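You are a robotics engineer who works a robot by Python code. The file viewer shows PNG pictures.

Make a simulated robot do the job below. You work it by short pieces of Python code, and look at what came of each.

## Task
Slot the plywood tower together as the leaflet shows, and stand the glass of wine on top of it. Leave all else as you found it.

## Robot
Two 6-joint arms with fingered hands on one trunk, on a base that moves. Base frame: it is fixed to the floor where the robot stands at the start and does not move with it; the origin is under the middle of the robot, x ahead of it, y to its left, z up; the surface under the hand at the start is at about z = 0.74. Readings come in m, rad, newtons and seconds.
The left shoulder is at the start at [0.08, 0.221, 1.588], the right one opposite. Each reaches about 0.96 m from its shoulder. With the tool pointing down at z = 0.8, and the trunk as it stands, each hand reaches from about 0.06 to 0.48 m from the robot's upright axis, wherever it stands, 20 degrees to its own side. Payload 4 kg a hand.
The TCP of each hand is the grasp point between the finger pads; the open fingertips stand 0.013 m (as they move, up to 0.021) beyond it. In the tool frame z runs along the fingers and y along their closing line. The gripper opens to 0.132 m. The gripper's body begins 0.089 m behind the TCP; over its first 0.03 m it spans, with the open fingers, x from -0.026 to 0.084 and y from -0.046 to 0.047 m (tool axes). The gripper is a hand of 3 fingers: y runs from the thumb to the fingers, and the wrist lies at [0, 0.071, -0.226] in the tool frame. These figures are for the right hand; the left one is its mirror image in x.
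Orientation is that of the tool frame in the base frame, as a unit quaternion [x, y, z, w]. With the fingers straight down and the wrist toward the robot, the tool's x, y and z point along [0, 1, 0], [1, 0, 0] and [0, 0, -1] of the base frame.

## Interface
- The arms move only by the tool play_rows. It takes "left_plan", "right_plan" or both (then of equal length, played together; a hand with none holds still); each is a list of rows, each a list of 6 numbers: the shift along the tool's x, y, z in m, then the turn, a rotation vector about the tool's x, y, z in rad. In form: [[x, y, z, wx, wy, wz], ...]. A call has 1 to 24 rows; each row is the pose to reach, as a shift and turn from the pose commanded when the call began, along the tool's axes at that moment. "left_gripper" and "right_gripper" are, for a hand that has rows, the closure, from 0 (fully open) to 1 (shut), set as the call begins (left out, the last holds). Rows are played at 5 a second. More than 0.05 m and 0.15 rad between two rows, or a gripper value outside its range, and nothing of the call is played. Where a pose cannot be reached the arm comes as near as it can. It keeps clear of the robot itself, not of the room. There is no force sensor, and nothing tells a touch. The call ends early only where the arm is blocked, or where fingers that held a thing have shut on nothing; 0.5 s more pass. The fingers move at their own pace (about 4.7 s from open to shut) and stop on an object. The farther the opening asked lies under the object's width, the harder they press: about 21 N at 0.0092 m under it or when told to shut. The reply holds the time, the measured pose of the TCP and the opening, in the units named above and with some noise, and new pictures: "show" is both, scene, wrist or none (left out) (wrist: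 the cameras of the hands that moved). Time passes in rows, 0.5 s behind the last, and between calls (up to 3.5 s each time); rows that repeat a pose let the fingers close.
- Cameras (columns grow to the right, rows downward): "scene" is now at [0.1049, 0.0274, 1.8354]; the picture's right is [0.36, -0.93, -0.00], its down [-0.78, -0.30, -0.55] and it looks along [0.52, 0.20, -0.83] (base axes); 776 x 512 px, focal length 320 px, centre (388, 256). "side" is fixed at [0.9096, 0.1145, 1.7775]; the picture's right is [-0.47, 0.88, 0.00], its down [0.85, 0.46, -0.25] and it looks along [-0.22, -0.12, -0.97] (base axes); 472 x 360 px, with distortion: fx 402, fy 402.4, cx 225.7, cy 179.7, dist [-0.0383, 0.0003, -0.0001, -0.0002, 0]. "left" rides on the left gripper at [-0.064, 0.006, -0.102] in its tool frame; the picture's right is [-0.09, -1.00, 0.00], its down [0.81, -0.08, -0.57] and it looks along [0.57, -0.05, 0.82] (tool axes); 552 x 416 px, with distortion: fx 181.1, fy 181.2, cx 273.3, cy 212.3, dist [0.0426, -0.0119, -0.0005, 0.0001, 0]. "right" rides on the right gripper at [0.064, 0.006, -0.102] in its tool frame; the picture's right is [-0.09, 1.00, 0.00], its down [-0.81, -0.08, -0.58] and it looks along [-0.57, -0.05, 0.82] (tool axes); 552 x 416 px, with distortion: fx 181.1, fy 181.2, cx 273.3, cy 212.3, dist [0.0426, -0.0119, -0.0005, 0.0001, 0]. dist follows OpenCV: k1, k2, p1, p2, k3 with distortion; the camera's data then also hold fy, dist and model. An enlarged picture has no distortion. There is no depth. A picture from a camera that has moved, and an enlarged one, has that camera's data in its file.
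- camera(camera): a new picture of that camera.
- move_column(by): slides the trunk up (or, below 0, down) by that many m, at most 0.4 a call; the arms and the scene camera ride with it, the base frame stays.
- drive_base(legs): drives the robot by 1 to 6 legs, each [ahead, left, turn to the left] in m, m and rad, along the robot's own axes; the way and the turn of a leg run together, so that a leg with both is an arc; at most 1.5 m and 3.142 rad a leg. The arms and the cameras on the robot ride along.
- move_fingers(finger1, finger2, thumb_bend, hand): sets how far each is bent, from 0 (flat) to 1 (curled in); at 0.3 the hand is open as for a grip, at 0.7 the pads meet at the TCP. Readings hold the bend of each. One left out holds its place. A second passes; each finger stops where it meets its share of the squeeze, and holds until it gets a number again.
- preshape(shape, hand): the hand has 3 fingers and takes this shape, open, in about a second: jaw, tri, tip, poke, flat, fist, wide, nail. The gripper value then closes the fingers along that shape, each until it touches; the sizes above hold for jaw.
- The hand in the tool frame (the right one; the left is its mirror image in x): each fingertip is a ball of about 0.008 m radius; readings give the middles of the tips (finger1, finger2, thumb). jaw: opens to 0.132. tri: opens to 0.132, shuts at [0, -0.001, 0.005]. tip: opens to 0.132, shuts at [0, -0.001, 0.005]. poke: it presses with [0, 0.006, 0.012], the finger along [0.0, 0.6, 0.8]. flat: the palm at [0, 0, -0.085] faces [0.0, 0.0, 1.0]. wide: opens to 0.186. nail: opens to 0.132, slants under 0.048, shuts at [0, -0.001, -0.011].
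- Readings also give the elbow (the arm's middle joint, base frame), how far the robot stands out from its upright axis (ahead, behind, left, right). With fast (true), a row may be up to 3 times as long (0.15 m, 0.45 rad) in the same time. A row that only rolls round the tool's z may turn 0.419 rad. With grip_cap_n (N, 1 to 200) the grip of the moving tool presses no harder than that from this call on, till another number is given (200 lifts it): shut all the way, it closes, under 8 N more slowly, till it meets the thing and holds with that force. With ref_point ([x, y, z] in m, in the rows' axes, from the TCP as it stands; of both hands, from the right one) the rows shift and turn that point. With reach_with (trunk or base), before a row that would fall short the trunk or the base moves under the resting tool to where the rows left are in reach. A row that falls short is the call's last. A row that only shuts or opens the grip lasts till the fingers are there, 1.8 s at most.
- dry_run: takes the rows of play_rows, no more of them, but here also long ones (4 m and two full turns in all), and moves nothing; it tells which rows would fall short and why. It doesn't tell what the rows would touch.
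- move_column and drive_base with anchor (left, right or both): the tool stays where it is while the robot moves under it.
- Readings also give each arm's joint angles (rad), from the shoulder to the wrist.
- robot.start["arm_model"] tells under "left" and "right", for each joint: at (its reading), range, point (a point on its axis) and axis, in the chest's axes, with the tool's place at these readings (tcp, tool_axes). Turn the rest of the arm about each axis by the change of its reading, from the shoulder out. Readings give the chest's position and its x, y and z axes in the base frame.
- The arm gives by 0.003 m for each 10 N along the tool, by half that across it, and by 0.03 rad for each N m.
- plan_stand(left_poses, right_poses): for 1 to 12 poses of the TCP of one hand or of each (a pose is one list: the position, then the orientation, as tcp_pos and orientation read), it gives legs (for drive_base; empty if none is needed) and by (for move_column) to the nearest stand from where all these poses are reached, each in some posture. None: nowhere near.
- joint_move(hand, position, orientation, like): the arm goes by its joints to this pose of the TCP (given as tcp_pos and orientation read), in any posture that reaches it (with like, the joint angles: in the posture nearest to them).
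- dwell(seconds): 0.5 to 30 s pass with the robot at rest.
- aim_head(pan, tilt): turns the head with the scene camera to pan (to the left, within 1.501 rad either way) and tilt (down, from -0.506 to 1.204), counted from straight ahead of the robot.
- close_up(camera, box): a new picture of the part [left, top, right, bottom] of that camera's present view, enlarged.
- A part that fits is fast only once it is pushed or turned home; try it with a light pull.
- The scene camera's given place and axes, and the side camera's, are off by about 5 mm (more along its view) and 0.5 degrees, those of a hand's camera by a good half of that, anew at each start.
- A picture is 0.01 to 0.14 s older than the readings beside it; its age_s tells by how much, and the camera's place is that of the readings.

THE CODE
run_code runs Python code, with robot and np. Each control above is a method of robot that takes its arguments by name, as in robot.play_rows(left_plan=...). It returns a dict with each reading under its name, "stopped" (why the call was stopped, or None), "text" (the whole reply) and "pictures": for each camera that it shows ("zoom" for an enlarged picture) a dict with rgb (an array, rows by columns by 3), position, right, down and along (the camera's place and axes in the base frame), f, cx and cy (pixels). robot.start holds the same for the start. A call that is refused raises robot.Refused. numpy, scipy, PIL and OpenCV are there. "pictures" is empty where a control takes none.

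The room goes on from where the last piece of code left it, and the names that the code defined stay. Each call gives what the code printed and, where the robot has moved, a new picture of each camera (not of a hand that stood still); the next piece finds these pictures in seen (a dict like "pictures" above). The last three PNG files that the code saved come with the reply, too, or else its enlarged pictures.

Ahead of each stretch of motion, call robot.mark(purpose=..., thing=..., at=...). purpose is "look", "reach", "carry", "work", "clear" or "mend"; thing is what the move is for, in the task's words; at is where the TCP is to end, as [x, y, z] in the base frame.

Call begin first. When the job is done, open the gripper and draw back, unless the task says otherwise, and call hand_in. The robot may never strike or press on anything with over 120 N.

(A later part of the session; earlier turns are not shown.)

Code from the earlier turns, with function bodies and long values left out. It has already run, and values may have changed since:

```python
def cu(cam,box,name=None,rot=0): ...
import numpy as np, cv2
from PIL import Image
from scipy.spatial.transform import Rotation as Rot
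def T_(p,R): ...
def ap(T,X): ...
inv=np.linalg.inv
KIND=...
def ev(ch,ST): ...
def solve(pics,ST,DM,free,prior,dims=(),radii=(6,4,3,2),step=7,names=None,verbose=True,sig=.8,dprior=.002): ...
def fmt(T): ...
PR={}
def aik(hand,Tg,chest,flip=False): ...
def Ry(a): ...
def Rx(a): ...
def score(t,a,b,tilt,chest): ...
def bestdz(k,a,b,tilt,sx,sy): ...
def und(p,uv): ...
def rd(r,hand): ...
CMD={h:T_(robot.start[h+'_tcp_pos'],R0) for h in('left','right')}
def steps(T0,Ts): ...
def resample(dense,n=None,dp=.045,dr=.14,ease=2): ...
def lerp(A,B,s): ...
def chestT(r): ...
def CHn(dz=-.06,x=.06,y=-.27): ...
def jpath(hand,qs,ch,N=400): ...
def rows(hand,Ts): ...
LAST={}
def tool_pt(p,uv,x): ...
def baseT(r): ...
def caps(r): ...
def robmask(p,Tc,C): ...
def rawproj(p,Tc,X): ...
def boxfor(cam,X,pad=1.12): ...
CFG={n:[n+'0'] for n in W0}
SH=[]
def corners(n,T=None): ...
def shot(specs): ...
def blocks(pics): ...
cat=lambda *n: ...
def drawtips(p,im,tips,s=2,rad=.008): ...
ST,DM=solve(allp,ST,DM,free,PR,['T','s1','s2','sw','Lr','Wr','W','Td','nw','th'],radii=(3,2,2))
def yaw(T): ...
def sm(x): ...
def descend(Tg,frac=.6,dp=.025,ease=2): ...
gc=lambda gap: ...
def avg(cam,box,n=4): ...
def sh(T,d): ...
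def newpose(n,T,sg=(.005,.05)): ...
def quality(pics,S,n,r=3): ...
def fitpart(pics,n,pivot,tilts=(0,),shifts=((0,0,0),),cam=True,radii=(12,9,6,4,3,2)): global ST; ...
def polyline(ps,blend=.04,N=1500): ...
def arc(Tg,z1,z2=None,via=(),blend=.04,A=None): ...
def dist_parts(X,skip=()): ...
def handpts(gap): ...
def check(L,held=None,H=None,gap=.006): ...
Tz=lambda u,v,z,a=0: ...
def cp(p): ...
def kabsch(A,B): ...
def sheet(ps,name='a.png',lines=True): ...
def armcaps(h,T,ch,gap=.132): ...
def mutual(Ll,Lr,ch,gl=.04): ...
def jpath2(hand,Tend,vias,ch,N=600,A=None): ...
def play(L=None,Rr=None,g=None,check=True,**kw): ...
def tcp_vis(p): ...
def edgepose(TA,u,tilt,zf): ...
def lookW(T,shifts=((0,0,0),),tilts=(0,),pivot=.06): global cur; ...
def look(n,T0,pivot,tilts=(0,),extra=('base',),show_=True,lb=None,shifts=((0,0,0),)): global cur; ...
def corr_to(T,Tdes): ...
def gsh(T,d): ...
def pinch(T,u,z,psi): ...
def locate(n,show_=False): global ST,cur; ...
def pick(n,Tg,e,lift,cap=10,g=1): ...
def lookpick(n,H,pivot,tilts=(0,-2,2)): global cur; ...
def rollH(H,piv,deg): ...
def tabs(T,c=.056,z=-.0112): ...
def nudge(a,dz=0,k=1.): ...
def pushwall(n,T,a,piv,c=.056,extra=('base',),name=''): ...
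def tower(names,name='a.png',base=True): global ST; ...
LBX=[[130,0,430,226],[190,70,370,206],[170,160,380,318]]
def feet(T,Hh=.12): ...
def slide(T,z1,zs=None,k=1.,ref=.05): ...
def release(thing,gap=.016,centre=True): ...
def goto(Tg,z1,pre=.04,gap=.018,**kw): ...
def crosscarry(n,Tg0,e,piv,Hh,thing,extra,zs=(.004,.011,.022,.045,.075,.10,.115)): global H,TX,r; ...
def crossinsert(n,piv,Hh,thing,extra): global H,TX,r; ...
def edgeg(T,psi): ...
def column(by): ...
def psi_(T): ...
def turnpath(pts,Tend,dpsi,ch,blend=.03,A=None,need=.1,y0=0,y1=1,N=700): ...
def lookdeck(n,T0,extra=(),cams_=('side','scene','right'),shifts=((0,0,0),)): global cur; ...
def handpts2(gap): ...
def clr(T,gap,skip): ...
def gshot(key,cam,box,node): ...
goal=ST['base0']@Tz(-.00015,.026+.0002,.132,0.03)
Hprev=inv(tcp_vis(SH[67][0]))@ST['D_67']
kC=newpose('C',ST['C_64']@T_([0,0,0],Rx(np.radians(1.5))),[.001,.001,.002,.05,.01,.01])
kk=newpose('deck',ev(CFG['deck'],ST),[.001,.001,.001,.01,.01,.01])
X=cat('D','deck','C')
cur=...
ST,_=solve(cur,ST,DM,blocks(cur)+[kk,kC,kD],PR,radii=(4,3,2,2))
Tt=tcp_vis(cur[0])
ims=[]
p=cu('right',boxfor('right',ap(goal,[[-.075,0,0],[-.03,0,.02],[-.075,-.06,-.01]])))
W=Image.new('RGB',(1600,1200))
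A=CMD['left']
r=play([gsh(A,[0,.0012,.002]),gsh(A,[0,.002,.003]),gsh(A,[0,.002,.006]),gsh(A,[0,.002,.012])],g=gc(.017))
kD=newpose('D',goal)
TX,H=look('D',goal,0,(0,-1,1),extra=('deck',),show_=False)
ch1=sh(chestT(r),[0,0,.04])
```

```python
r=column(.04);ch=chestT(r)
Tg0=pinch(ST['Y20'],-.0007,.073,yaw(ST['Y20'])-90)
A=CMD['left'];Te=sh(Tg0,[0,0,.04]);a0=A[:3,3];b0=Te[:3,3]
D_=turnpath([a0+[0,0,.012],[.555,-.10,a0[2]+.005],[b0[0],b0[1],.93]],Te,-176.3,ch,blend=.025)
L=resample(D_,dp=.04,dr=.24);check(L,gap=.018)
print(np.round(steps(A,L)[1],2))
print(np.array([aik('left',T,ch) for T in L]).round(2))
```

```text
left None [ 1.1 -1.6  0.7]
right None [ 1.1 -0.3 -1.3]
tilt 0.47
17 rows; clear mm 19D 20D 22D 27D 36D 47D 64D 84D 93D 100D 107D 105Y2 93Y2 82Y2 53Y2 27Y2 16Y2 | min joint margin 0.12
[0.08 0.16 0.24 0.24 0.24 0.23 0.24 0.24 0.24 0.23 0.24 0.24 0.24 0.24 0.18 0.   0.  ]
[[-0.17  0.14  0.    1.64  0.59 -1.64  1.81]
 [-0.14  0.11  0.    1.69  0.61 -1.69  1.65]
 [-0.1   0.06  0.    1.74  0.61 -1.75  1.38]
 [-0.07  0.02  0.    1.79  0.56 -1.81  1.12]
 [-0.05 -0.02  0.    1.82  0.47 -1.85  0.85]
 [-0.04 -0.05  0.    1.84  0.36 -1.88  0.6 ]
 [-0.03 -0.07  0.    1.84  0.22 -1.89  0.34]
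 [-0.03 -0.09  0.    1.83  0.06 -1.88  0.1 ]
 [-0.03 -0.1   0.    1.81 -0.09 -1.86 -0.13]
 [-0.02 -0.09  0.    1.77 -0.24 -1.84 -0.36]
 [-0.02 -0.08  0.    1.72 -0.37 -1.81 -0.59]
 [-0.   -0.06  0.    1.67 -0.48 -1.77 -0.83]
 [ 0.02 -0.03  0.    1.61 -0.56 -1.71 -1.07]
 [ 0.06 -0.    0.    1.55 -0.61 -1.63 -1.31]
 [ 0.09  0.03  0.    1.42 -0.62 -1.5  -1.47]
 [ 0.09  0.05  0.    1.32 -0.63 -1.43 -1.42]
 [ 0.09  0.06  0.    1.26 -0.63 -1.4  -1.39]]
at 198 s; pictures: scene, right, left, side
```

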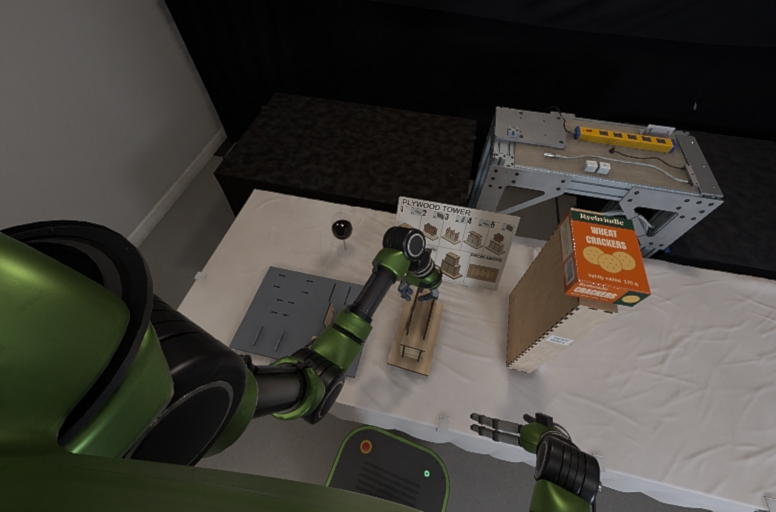

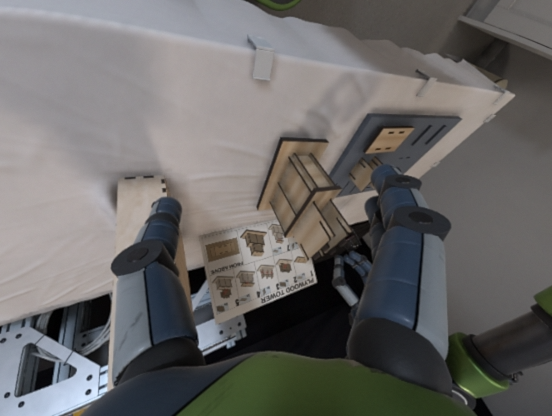

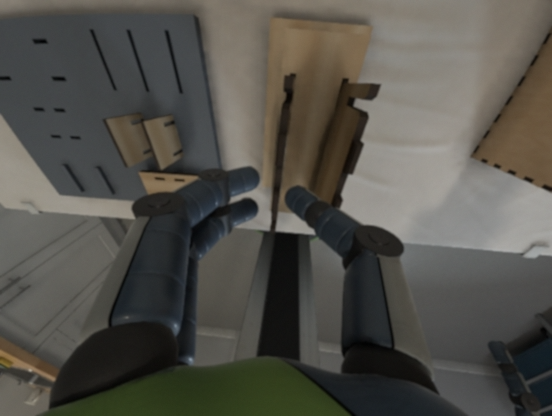

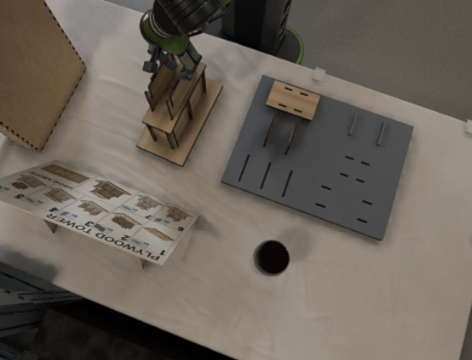

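```python
ks={}
ks['base']=newpose('base',ST['base0'],[.002,.002,.0001,.0002,.0002,.01])
ks['deck']=newpose('deck',ST['deck_64'],[.002,.002,.001,.01,.01,.01])
ks['C']=newpose('C',ST['base0']@Tz(0,-.026,.132),[.002,.002,.001,.03,.01,.01])
ks['D']=newpose('D',ST['base0']@Tz(0,.026,.132),[.002,.002,.001,.03,.01,.01])
X=cat('D','deck','C')
cur=shot([('left',[200,0,420,166]),('left',[0,0,320,240]),('side',X),('scene',X),('right',X),('right',cat('base','C','D')),('side',cat('base','D')),('scene',cat('base','D')),('scene',cat('top','Y1','Y2'))])
ST,_=solve(cur,ST,DM,blocks(cur)+list(ks.values()),PR,radii=(10,8,6,4,3,2,2))
for n,k in ks.items(): print(k,fmt(inv(ST['base0'])@ST[k]),[v for a,v in solve.stat.items() if a[1]==n])
for k in blocks(cur): print(k,fmt(ST[k]))
sheet([cur[0],cur[2],cur[3],cur[4]])
```

```text
n 4602 med 0.149 inl 0.91
base_71 [   -0.08    -0.04    -0.05] mm  [  -0.00   -0.00    0.00] deg [(83, 0.08), (44, 0.13), (81, 0.22), (104, 0.07), (36, 0.04), (115, 0.07), (125, 0.19), (156, 0.09), (21, 0.08)]
deck_71 [   -0.15     0.10   131.70] mm  [   0.03   -0.01 -179.95] deg [(120, 0.34), (55, 0.19), (132, 0.13), (159, 0.17), (144, 0.15), (84, 0.06), (102, 0.15), (123, 0.16)]
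C_71 [    0.23   -25.76   131.75] mm  [   0.06   -0.01   -0.31] deg [(126, 0.27), (3, 0.25), (76, 0.19), (121, 0.17), (207, 0.12), (121, 0.18), (54, 0.18), (100, 0.2)]
D_71 [    0.11    25.85   131.81] mm  [  -0.10    0.05    0.05] deg [(113, 0.2), (142, 0.24), (84, 0.22), (140, 0.19), (159, 0.17), (91, 0.19), (60, 0.16), (113, 0.2)]
n71left [   -0.88    -0.80    -1.19] mm  [   0.06   -0.00    0.05] deg
n71right [    0.82     0.90     0.89] mm  [  -0.12    0.02    0.05] deg
n71scene [   -0.13     0.15    -0.53] mm  [   0.01    0.03    0.01] deg
at 198 s; pictures: a.png
```

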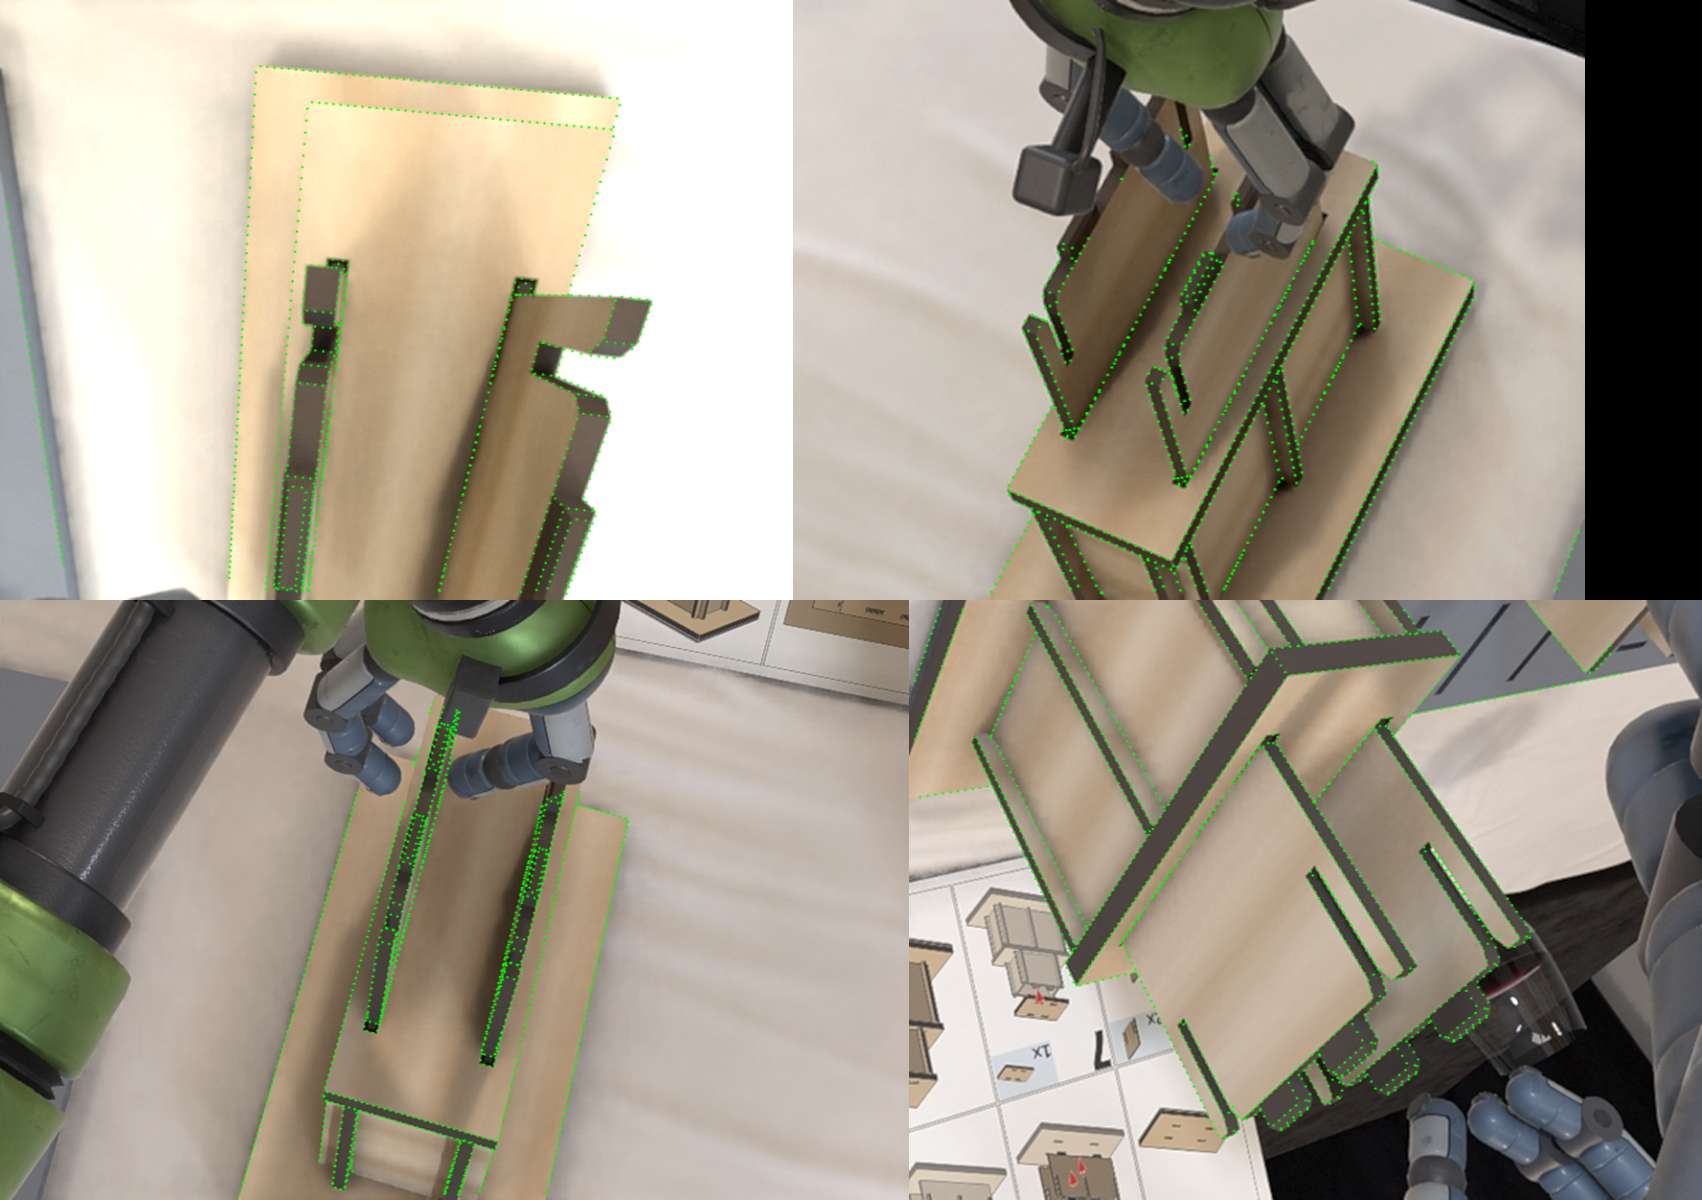

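```python
CFG['base']=['base0']
robot.mark(purpose='reach',thing='first upper cross piece',at=Tg0[:3,3].tolist())
r=play(L,fast=True)
e=locate('Y2')
gshot('l72','left',[0,170,220,416],cur[0]['chain'][1])
ps=tower(['deck','C','D'],name='a.png');CFG['base']=['base0']
```

```text
t 201.5 left gap 0.0177 err [ 0.5 -1.7  1.3] [-1.7  1.   0.2] trunk 0.0 tips [[16.4, 5.4], [16.0, 4.3], [-18.3, 4.3]]
n 1256 med 0.153 inl 0.86
tcp-cmd [-0.1 -0.4 -0.8] [-1.6  0.5 -2. ] {'72left0': (64, 0.17), '72left1': (57, 0.12), '72left2': (64, 0.13), '72left3': (61, 0.1)}
n 3796 med 0.135 inl 0.93
base moved [   -0.03    -0.03    -0.02] mm  [  -0.00   -0.00   -0.01] deg
deck on base [   -0.04     0.14   131.83] mm  [   0.01    0.01 -179.95] deg [(213, 0.15), (150, 0.14), (218, 0.16), (119, 0.07)]
C on base [    0.29   -25.76   131.83] mm  [   0.00    0.01   -0.32] deg [(190, 0.16), (134, 0.15), (205, 0.22), (168, 0.17)]
D on base [    0.19    25.88   132.00] mm  [  -0.15    0.06    0.04] deg [(187, 0.13), (132, 0.13), (183, 0.2), (126, 0.17)]
at 202 s; pictures: scene, left, side, b.png, a.png
```

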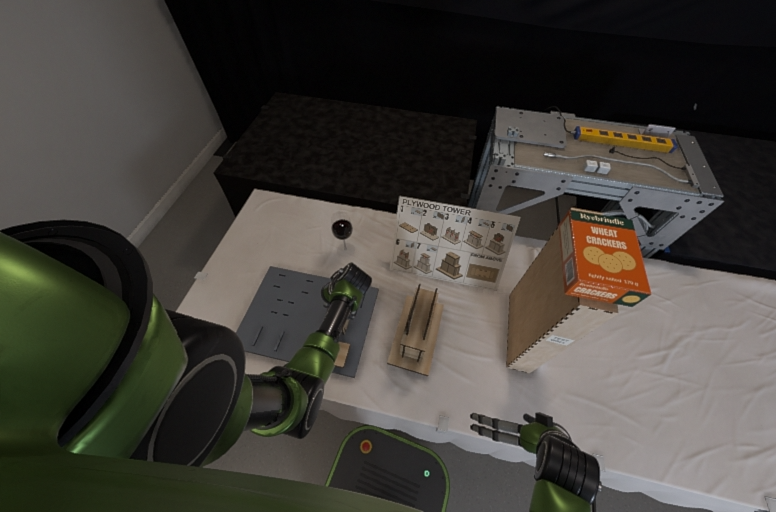

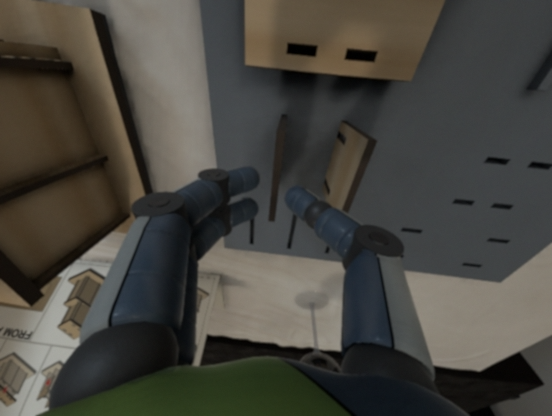

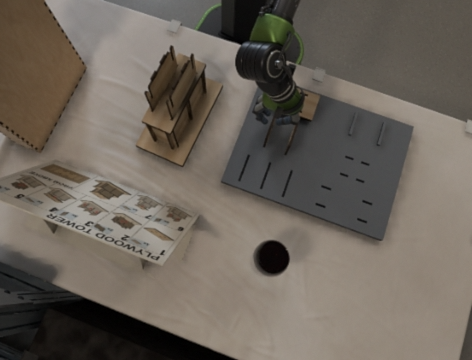

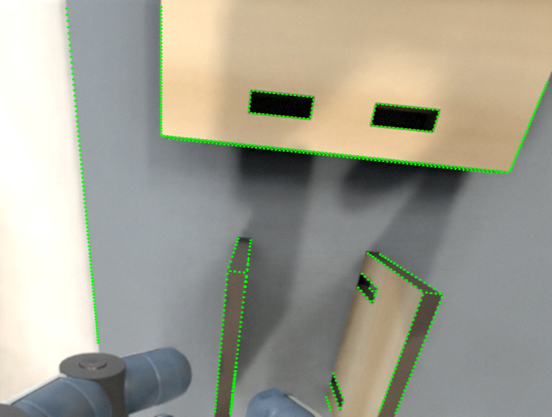

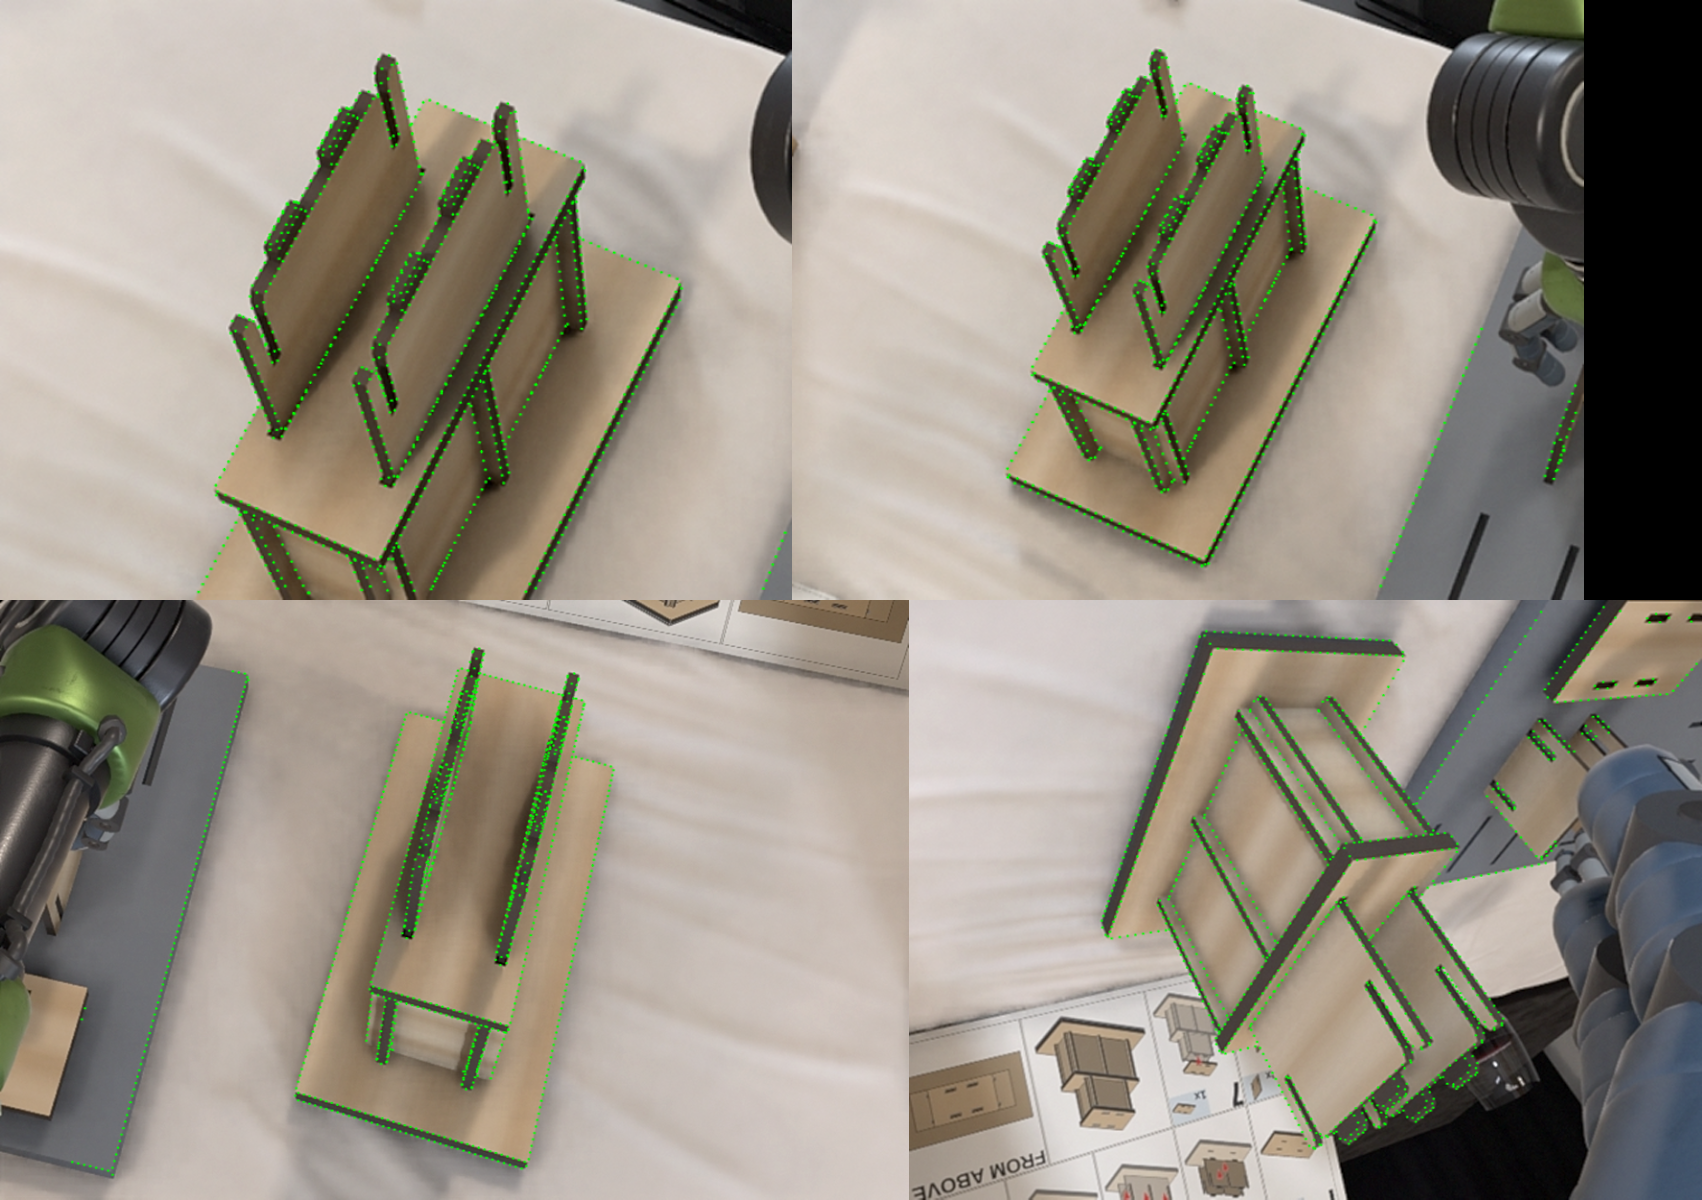

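```python
piv=.073;Hh=.09
def ycarry1(n,Tg0,e,thing,zs):
    global H,TX,r,L
    Tg=pick(n,Tg0,e,0);H=inv(Tg0)@ST[n+'0']
    robot.mark(purpose='carry',thing=thing,at=(goal@inv(H))[:3,3].tolist())
    r=play([sh(Tg,[0,0,z]) for z in zs])
    TX,H2=lookpick(n,H,piv)
    assert abs(H2[2,3]-H[2,3])<.004
    H=rollH(H2,piv,.3);Tg=sh(goal,[0,0,Hh+.009])@inv(H);A=CMD['left']
    v=Tg[:3,3]*.62+A[:3,3]*.38;v[2]=Tg[2,3]+.024
    L=resample(arc(Tg,A[2,3]+.03,Tg[2,3]+.027,via=[v],blend=.02));check(L,n,H)
goal=ST['base0']@Tz(.05325,0,.132,-90)
ycarry1('Y2',Tg0,e,'first upper cross piece',(.004,.011,.022,.045,.075,.10,.115))
```

```text
t 202.7 left gap 0.0177 err [2.1 1.1 1. ] [-1.6 -0.9  2.3] trunk 0.0 tips [[16.4, 5.4], [16.0, 4.3], [-18.3, 4.3]]
t 204.3 left gap 0.0041 err [1.9 0.9 1. ] [-1.6 -0.9  2.3] trunk 0.0 tips [[9.4, 4.9], [10.0, 4.8], [-8.3, 2.8]]
t 206.2 left gap 0.004 err [ 1.1 -2.4  0.6] [ 0.5 -2.9  0.3] trunk 0.0 tips [[9.4, 4.9], [10.0, 4.8], [-8.3, 2.8]]
q [170, 168, 168] of 214
n 2081 med 0.151 inl 0.88
Y2 [  515.44    36.45   863.56] mm  [   1.68    0.02    7.03] deg [0.27 0.05 0.22 0.79 3.05 0.83]
{'74left0': (66, 0.12), '74left1': (69, 0.07), '74left2': (66, 0.11), '74side3': (81, 0.11)}
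tcp-cmd [ 1.9 -1.1 -1.1] [-0.9 -1.9 -0.8]
in hand [   -0.68    -6.93    77.07] mm  [-173.75   -0.15    0.36] deg 
planned [    0.70    -6.46    76.98] mm  [-175.55    0.00    0.00] deg
15 rows; clear mm 103Y1/61Y1 120Y1/73Y1 135D/95Y1 124D/118Y1 113D/125D 104D/101D 99D/78D 95D/55D 94D/37D 91D/25D 88D/23D 88D/23D 88D/24D 78D/21D 64C/9D | min joint margin 0.25
at 206 s; pictures: scene, left, side, a.png
```

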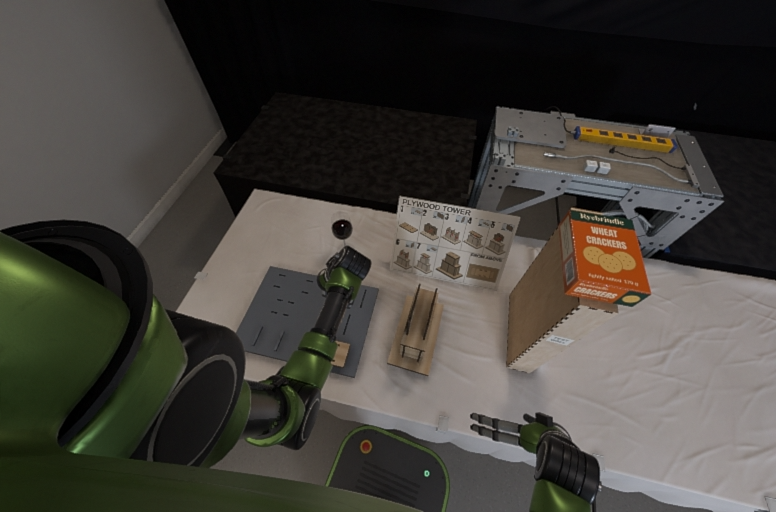

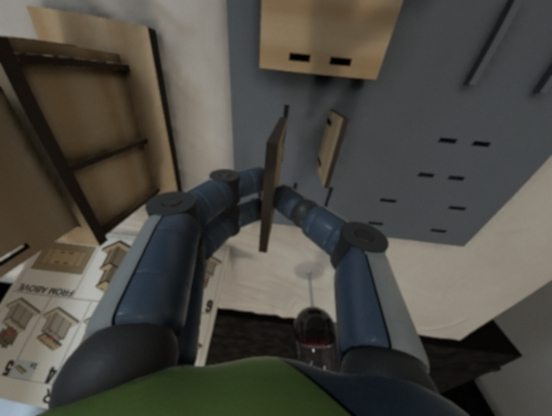

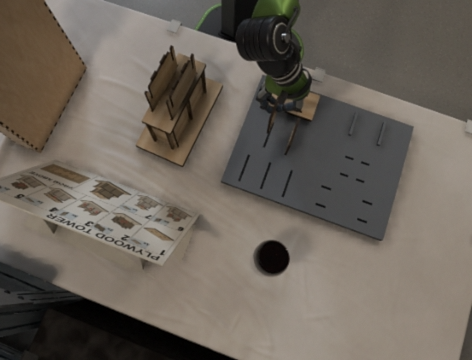

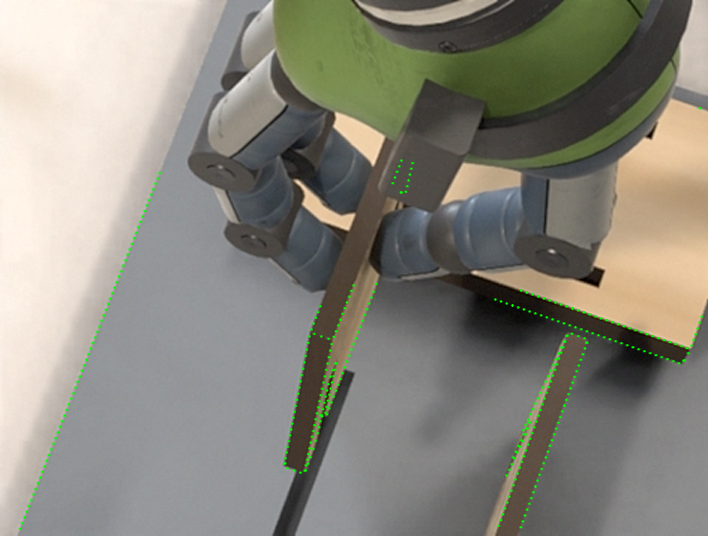

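```python
gshot('l74','left',[240,250,390,375],cur[0]['chain'][1])
r=play(L)
TX,H=look('Y2',rd(r,'left')@H,piv,(0,-1.5,1.5),extra=('C','D'),lb=LBX);a=feet(TX,Hh)
```

```text
t 209.7 left gap 0.0033 err [ 0.9 -0.7  0.5] [-2.1 -3.9  3.6] trunk 0.0 tips [[9.6, 4.3], [9.3, 5.4], [-9.2, 3.4]]
q [298, 298, 298] of 392
n 3842 med 0.179 inl 0.85
Y2 [  626.58  -198.25   992.16] mm  [  -1.94    0.82  -85.79] deg [0.08 0.05 0.12 0.6  1.02 0.66]
{'75left0': (67, 0.37), '75left1': (109, 0.22), '75left2': (82, 0.13), '75side3': (72, 0.08), '75scene4': (44, 0.16), '75right5': (154, 0.21)}
tcp-cmd [1.  0.4 0.7] [-3.  -2.5 -0.1]
in hand [   -2.03    -5.29    77.31] mm  [-175.52   -1.09   -0.23] deg
to goal [   -1.45    -0.83    99.65] mm  [  -1.94    0.82    0.48] deg
slot mouths [[-1.45, -1.05, 10.02], [-1.46, -0.61, 9.28]] top [-0.19  2.22]
at 210 s; pictures: scene, left, side, a.png
```

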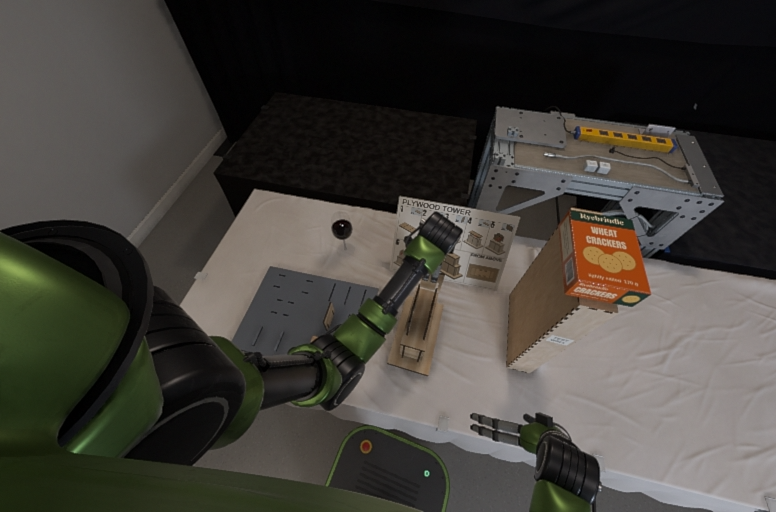

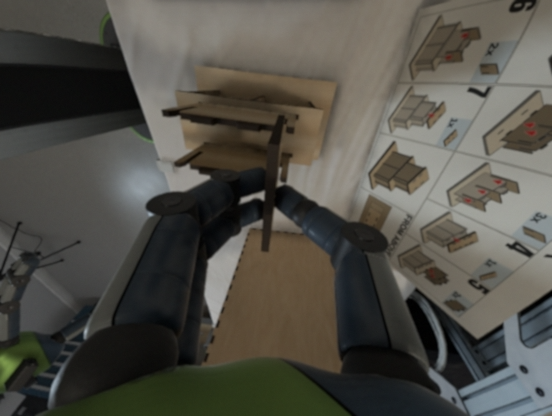

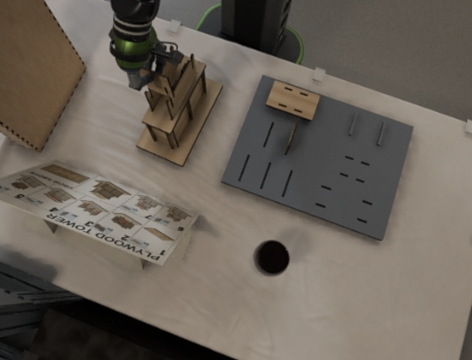

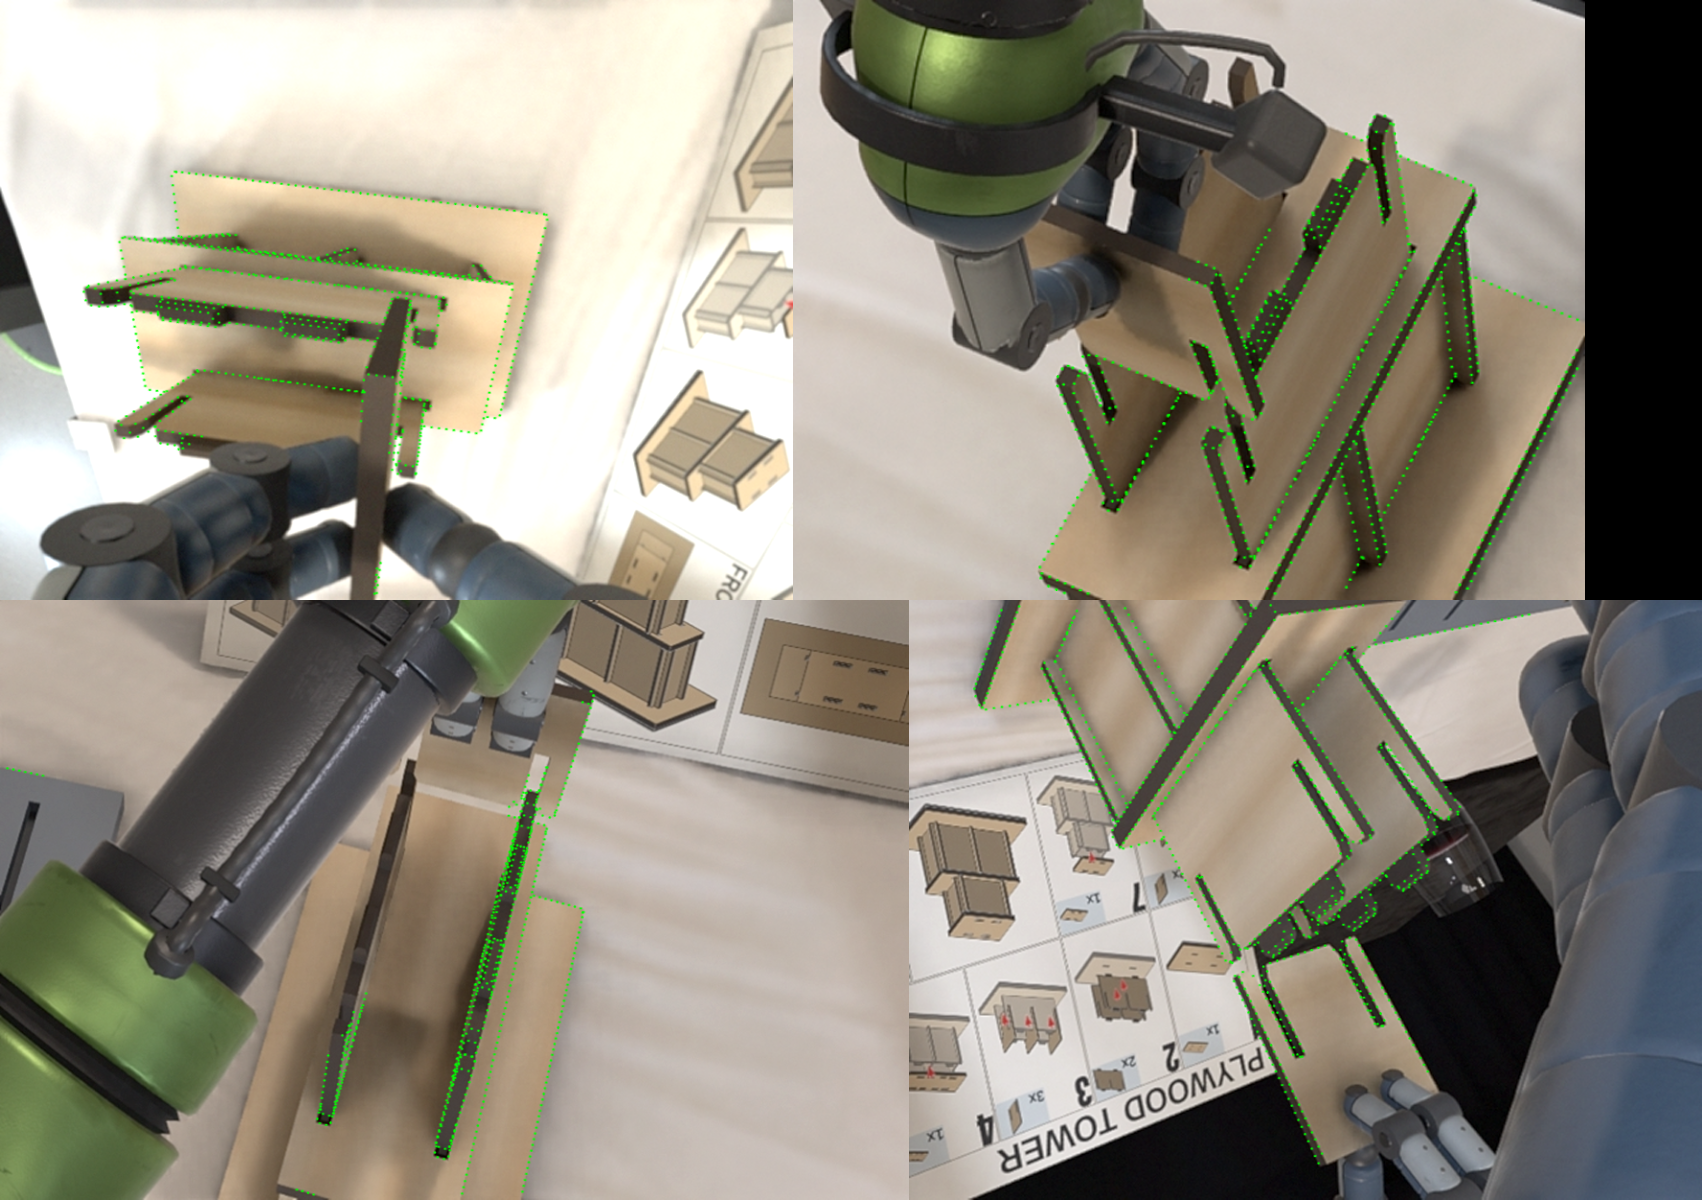

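```python
crossinsert('Y2',piv,Hh,'first upper cross piece',('C','D'))
sheet(cur)
```

```text
slot mouths [[-1.45, -1.05, 10.02], [-1.46, -0.61, 9.28]] top [-0.19  2.22]
t 210.5 left gap 0.0032 err [1.  0.8 0.7] [-3.9  2.   0.2] trunk 0.0 tips [[9.8, 5.3], [9.3, 5.4], [-9.2, 3.4]]
q [291, 291, 291] of 383
n 3745 med 0.178 inl 0.85
Y2 [  627.07  -200.36   984.76] mm  [  -0.34   -0.19  -86.29] deg [0.07 0.05 0.13 0.63 0.95 0.65]
{'76left0': (66, 0.38), '76left1': (102, 0.19), '76left2': (82, 0.16), '76side3': (71, 0.09), '76scene4': (46, 0.12), '76right5': (154, 0.21)}
tcp-cmd [1.  0.  0.6] [-3.9  2.9 -1.1]
in hand [   -1.80    -5.26    77.42] mm  [-175.54   -0.94   -0.25] deg
to goal [    0.68    -0.48    92.25] mm  [  -0.34   -0.18   -0.03] deg
slot mouths [[0.68, -0.47, 2.17], [0.68, -0.49, 2.33]] top [0.4  0.05]
t 212.1 left gap 0.0031 err [ 1.3 -1.7 -0.6] [-1.  -0.7  0.1] trunk 0.0 tips [[9.8, 5.3], [9.3, 5.4], [-9.2, 3.4]]
q [254, 254, 174] of 339
n 3783 med 0.181 inl 0.85
Y2 [  627.54  -200.80   956.45] mm  [   0.48   -0.16  -86.21] deg [0.08 0.06 0.18 0.67 1.11 0.67]
{'77left0': (64, 0.26), '77left1': (101, 0.29), '77left2': (71, 0.14), '77side3': (61, 0.1), '77scene4': (33, 0.14), '77right5': (128, 0.24)}
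tcp-cmd [ 0.1 -1.1 -0.6] [-1.7 -2.5 -1. ]
in hand [   -1.75    -5.95    77.27] mm  [-175.04   -0.85   -0.31] deg
to goal [    1.15    -0.03    63.94] mm  [   0.49   -0.16    0.06] deg
slot mouths [[1.15, -0.06, -26.13], [1.15, -0.01, -25.99]] top [ 0.9 -0.8]
t 213.7 left gap 0.0031 err [ 1.7 -0.6  0.5] [-1.  -0.7  0.1] trunk 0.0 tips [[9.8, 5.3], [9.3, 5.4], [-9.2, 3.4]]
q [221, 221, 179] of 292
n 3743 med 0.177 inl 0.86
Y2 [  626.89  -200.03   918.37] mm  [  -0.78   -0.19  -86.29] deg [0.08 0.06 0.15 0.7  1.06 0.66]
{'78left0': (60, 0.27), '78left1': (101, 0.45), '78left2': (73, 0.11), '78side3': (51, 0.13), '78scene4': (23, 0.13), '78right5': (90, 0.19)}
tcp-cmd [ 0.7 -1.  -0.5] [-1.3 -3.4 -0.3]
in hand [   -1.60    -4.21    77.57] mm  [-176.35   -0.82   -0.19] deg
to goal [    0.33    -0.63    25.87] mm  [  -0.77   -0.18   -0.02] deg
slot mouths [[0.33, -0.62, -64.21], [0.33, -0.64, -64.05]] top [0.05 0.59]
t 215.2 left gap 0.0027 err [ 1.5 -1.8  2.9] [-0.8 -6.4  0.2] trunk 0.0 tips [[9.8, 5.3], [9.3, 5.4], [-9.2, 3.4]]
q [159, 153, 153] of 245
n 3428 med 0.315 inl 0.76
Y2 [  627.61  -200.06   892.15] mm  [  -0.13   -0.20  -86.02] deg [0.09 0.07 0.24 0.87 1.72 0.8 ]
{'79left0': (45, 0.24), '79left1': (69, 0.18), '79left2': (55, 0.46), '79side3': (43, 0.7), '79scene4': (19, 0.17), '79right5': (82, 0.12)}
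tcp-cmd [ 1.  -0.9  2. ] [-4.6 -7.1  0.3]
in hand [   -1.71    -4.73    76.40] mm  [-175.90   -0.99   -0.44] deg
to goal [    0.41     0.09    -0.36] mm  [  -0.12   -0.19    0.24] deg
slot mouths [[0.41, -0.02, -90.44], [0.41, 0.2, -90.27]] top [0.11 0.28]
at 215 s; pictures: scene, left, side, a.png
```

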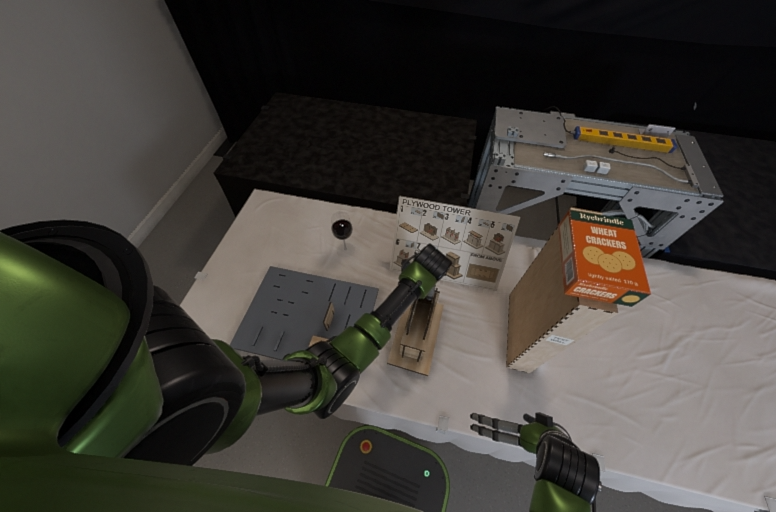

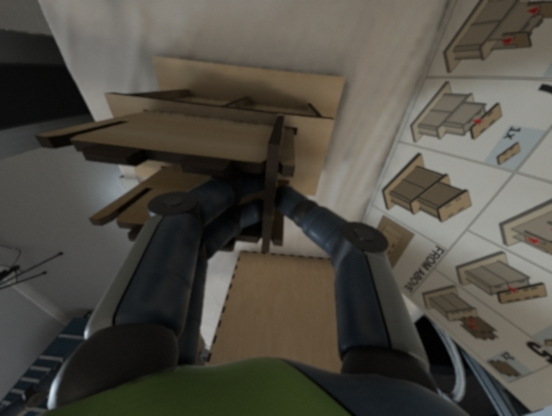

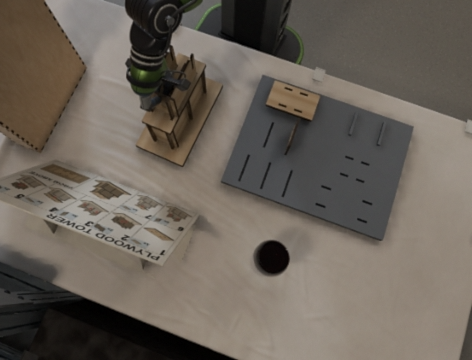

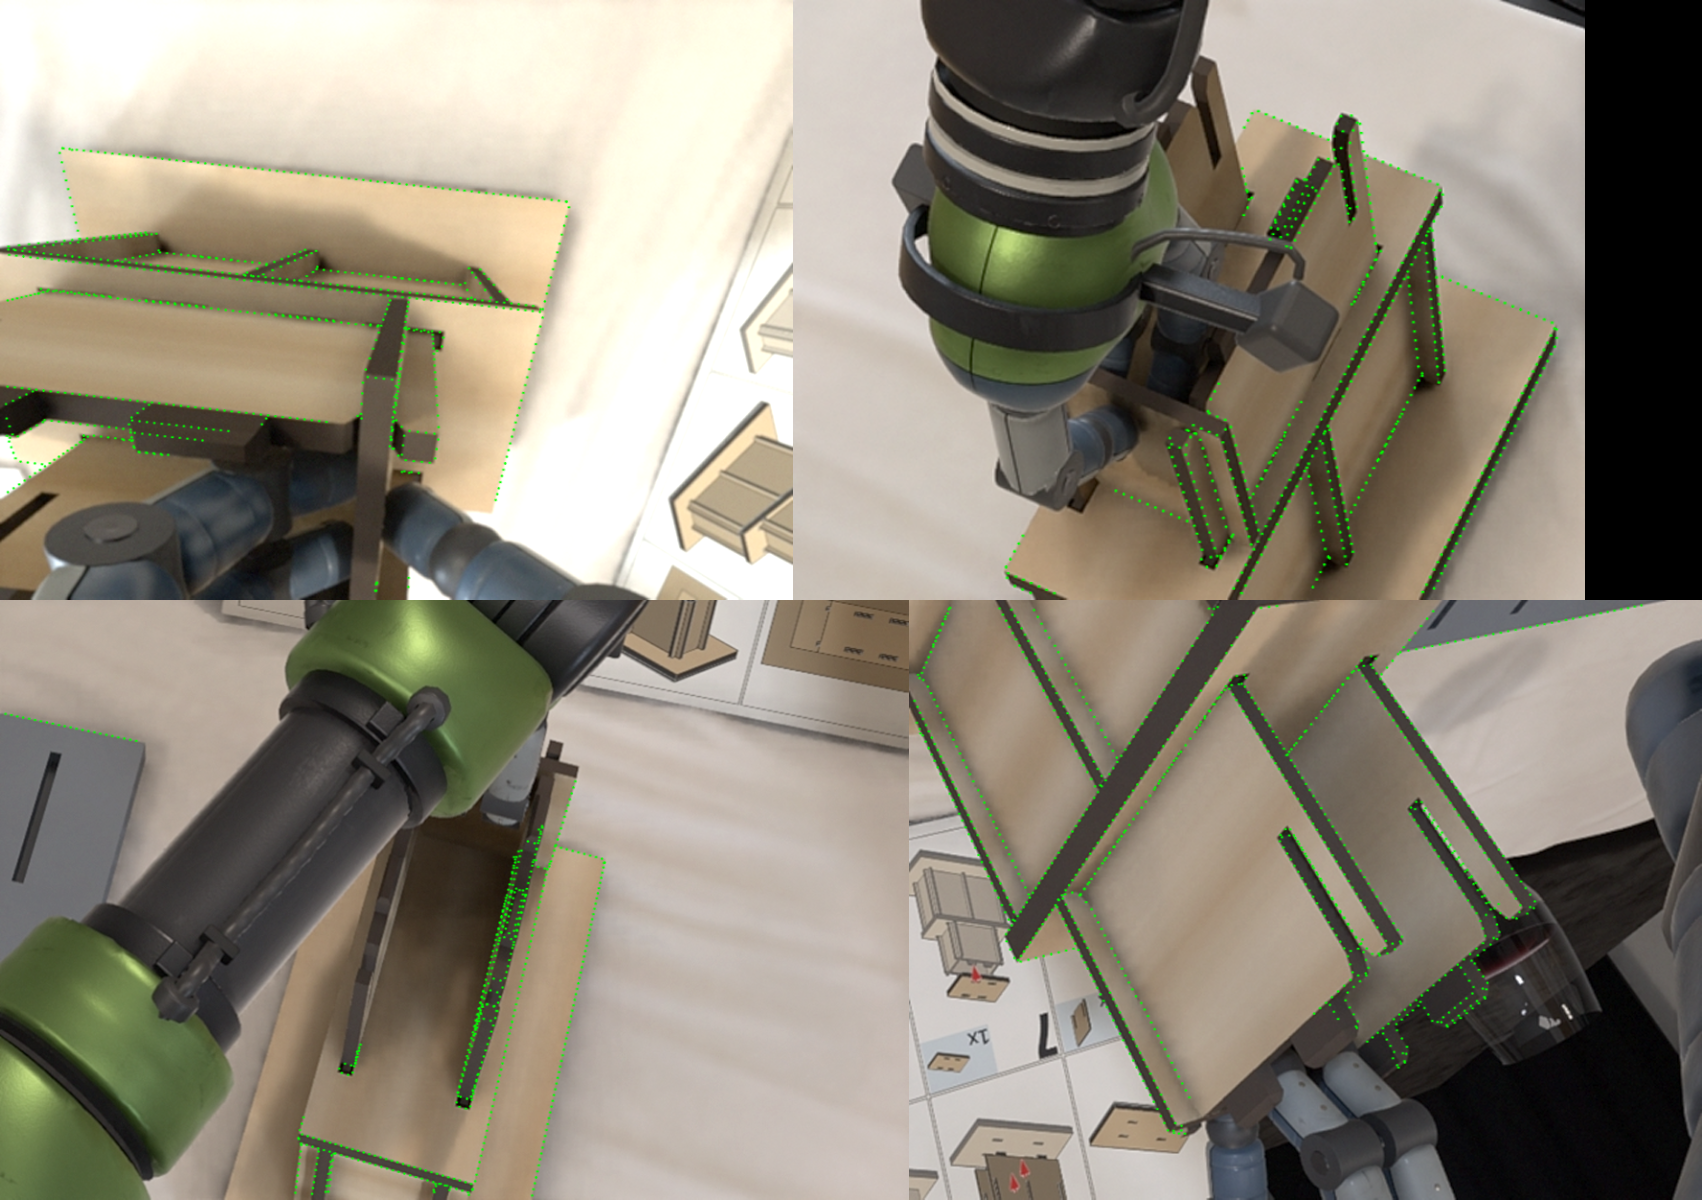

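```python
r=release('first upper cross piece',gap=.016,centre=True)
Tg0=pinch(ST['Y10'],-.0002,.073,yaw(ST['Y10'])-90)
L=goto(Tg0,CMD['left'][2,3]+.062,z2=.91,via=[[.595,-.115,1.03]])
```

```text
centring -0.2
t 216.3 left gap 0.0162 err [ 1.3 -1.4 -0.2] [-1.  -0.7  0.1] trunk 0.0 tips [[16.3, 4.8], [14.7, 5.6], [-17.1, 3.9]]
17 rows; clear mm 0D 0D 1D 5D 18D 24D 28D 41D 58D 73D 90D 108D 107Y1 84Y1 66Y1 36Y1 16Y1 | min joint margin 0.3
at 216 s; pictures: scene, left, side
```

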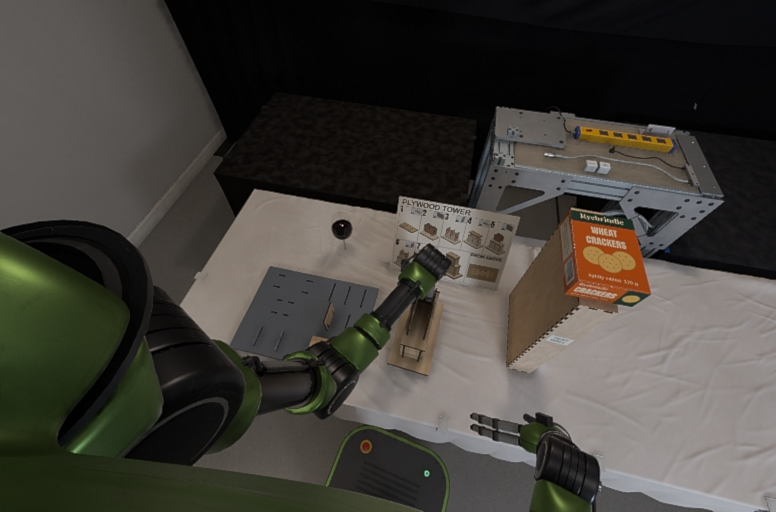

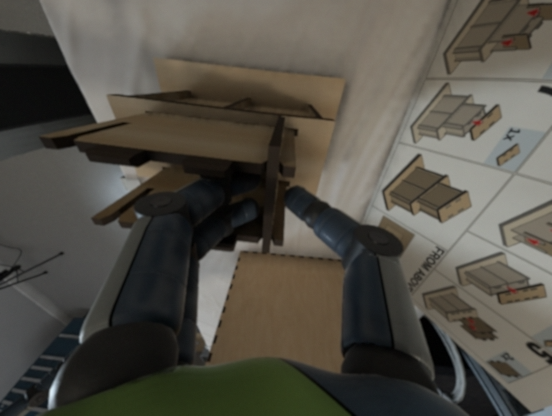

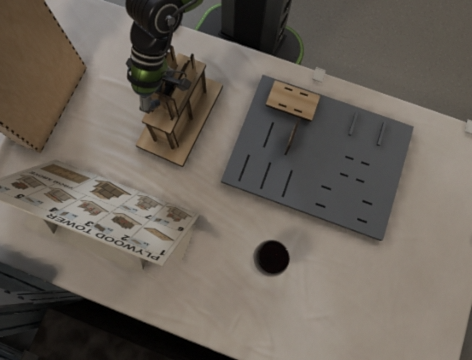

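```python
robot.mark(purpose='reach',thing='second upper cross piece',at=Tg0[:3,3].tolist())
r=play(L)
e=locate('Y1')
ps=tower(['deck','C','D','Y2'],name='a.png');CFG['base']=['base0']
```

```text
t 220.1 left gap 0.0167 err [-0.9 -1.1 -1.4] [ 0.3  1.  -1.1] trunk 0.0 tips [[16.3, 4.8], [16.0, 4.7], [-17.1, 3.9]]
n 934 med 0.197 inl 0.79
tcp-cmd [-0.8 -0.6 -2.3] [-0.3  0.4 -1.3] {'80left0': (67, 0.22), '80left1': (52, 0.41), '80left2': (63, 0.21), '80left3': (62, 0.25)}
n 4921 med 0.132 inl 0.94
base moved [   -0.02    -0.02    -0.02] mm  [  -0.00   -0.00   -0.02] deg
deck on base [    0.00     0.15   131.82] mm  [   0.00   -0.01 -179.97] deg [(176, 0.16), (208, 0.14), (147, 0.14), (162, 0.19), (118, 0.06)]
C on base [    0.44   -25.74   131.85] mm  [   0.10   -0.04   -0.14] deg [(196, 0.13), (169, 0.17), (118, 0.18), (180, 0.14), (140, 0.18)]
D on base [    0.24    25.85   132.00] mm  [  -0.13    0.10   -0.10] deg [(174, 0.15), (175, 0.16), (121, 0.15), (157, 0.15), (118, 0.18)]
Y2 on base [   53.32    -0.24   131.46] mm  [  -0.13    0.00  -89.84] deg [(89, 0.13), (75, 0.11), (51, 0.13), (82, 0.12), (59, 0.19)]
at 220 s; pictures: scene, left, side, b.png, a.png
```

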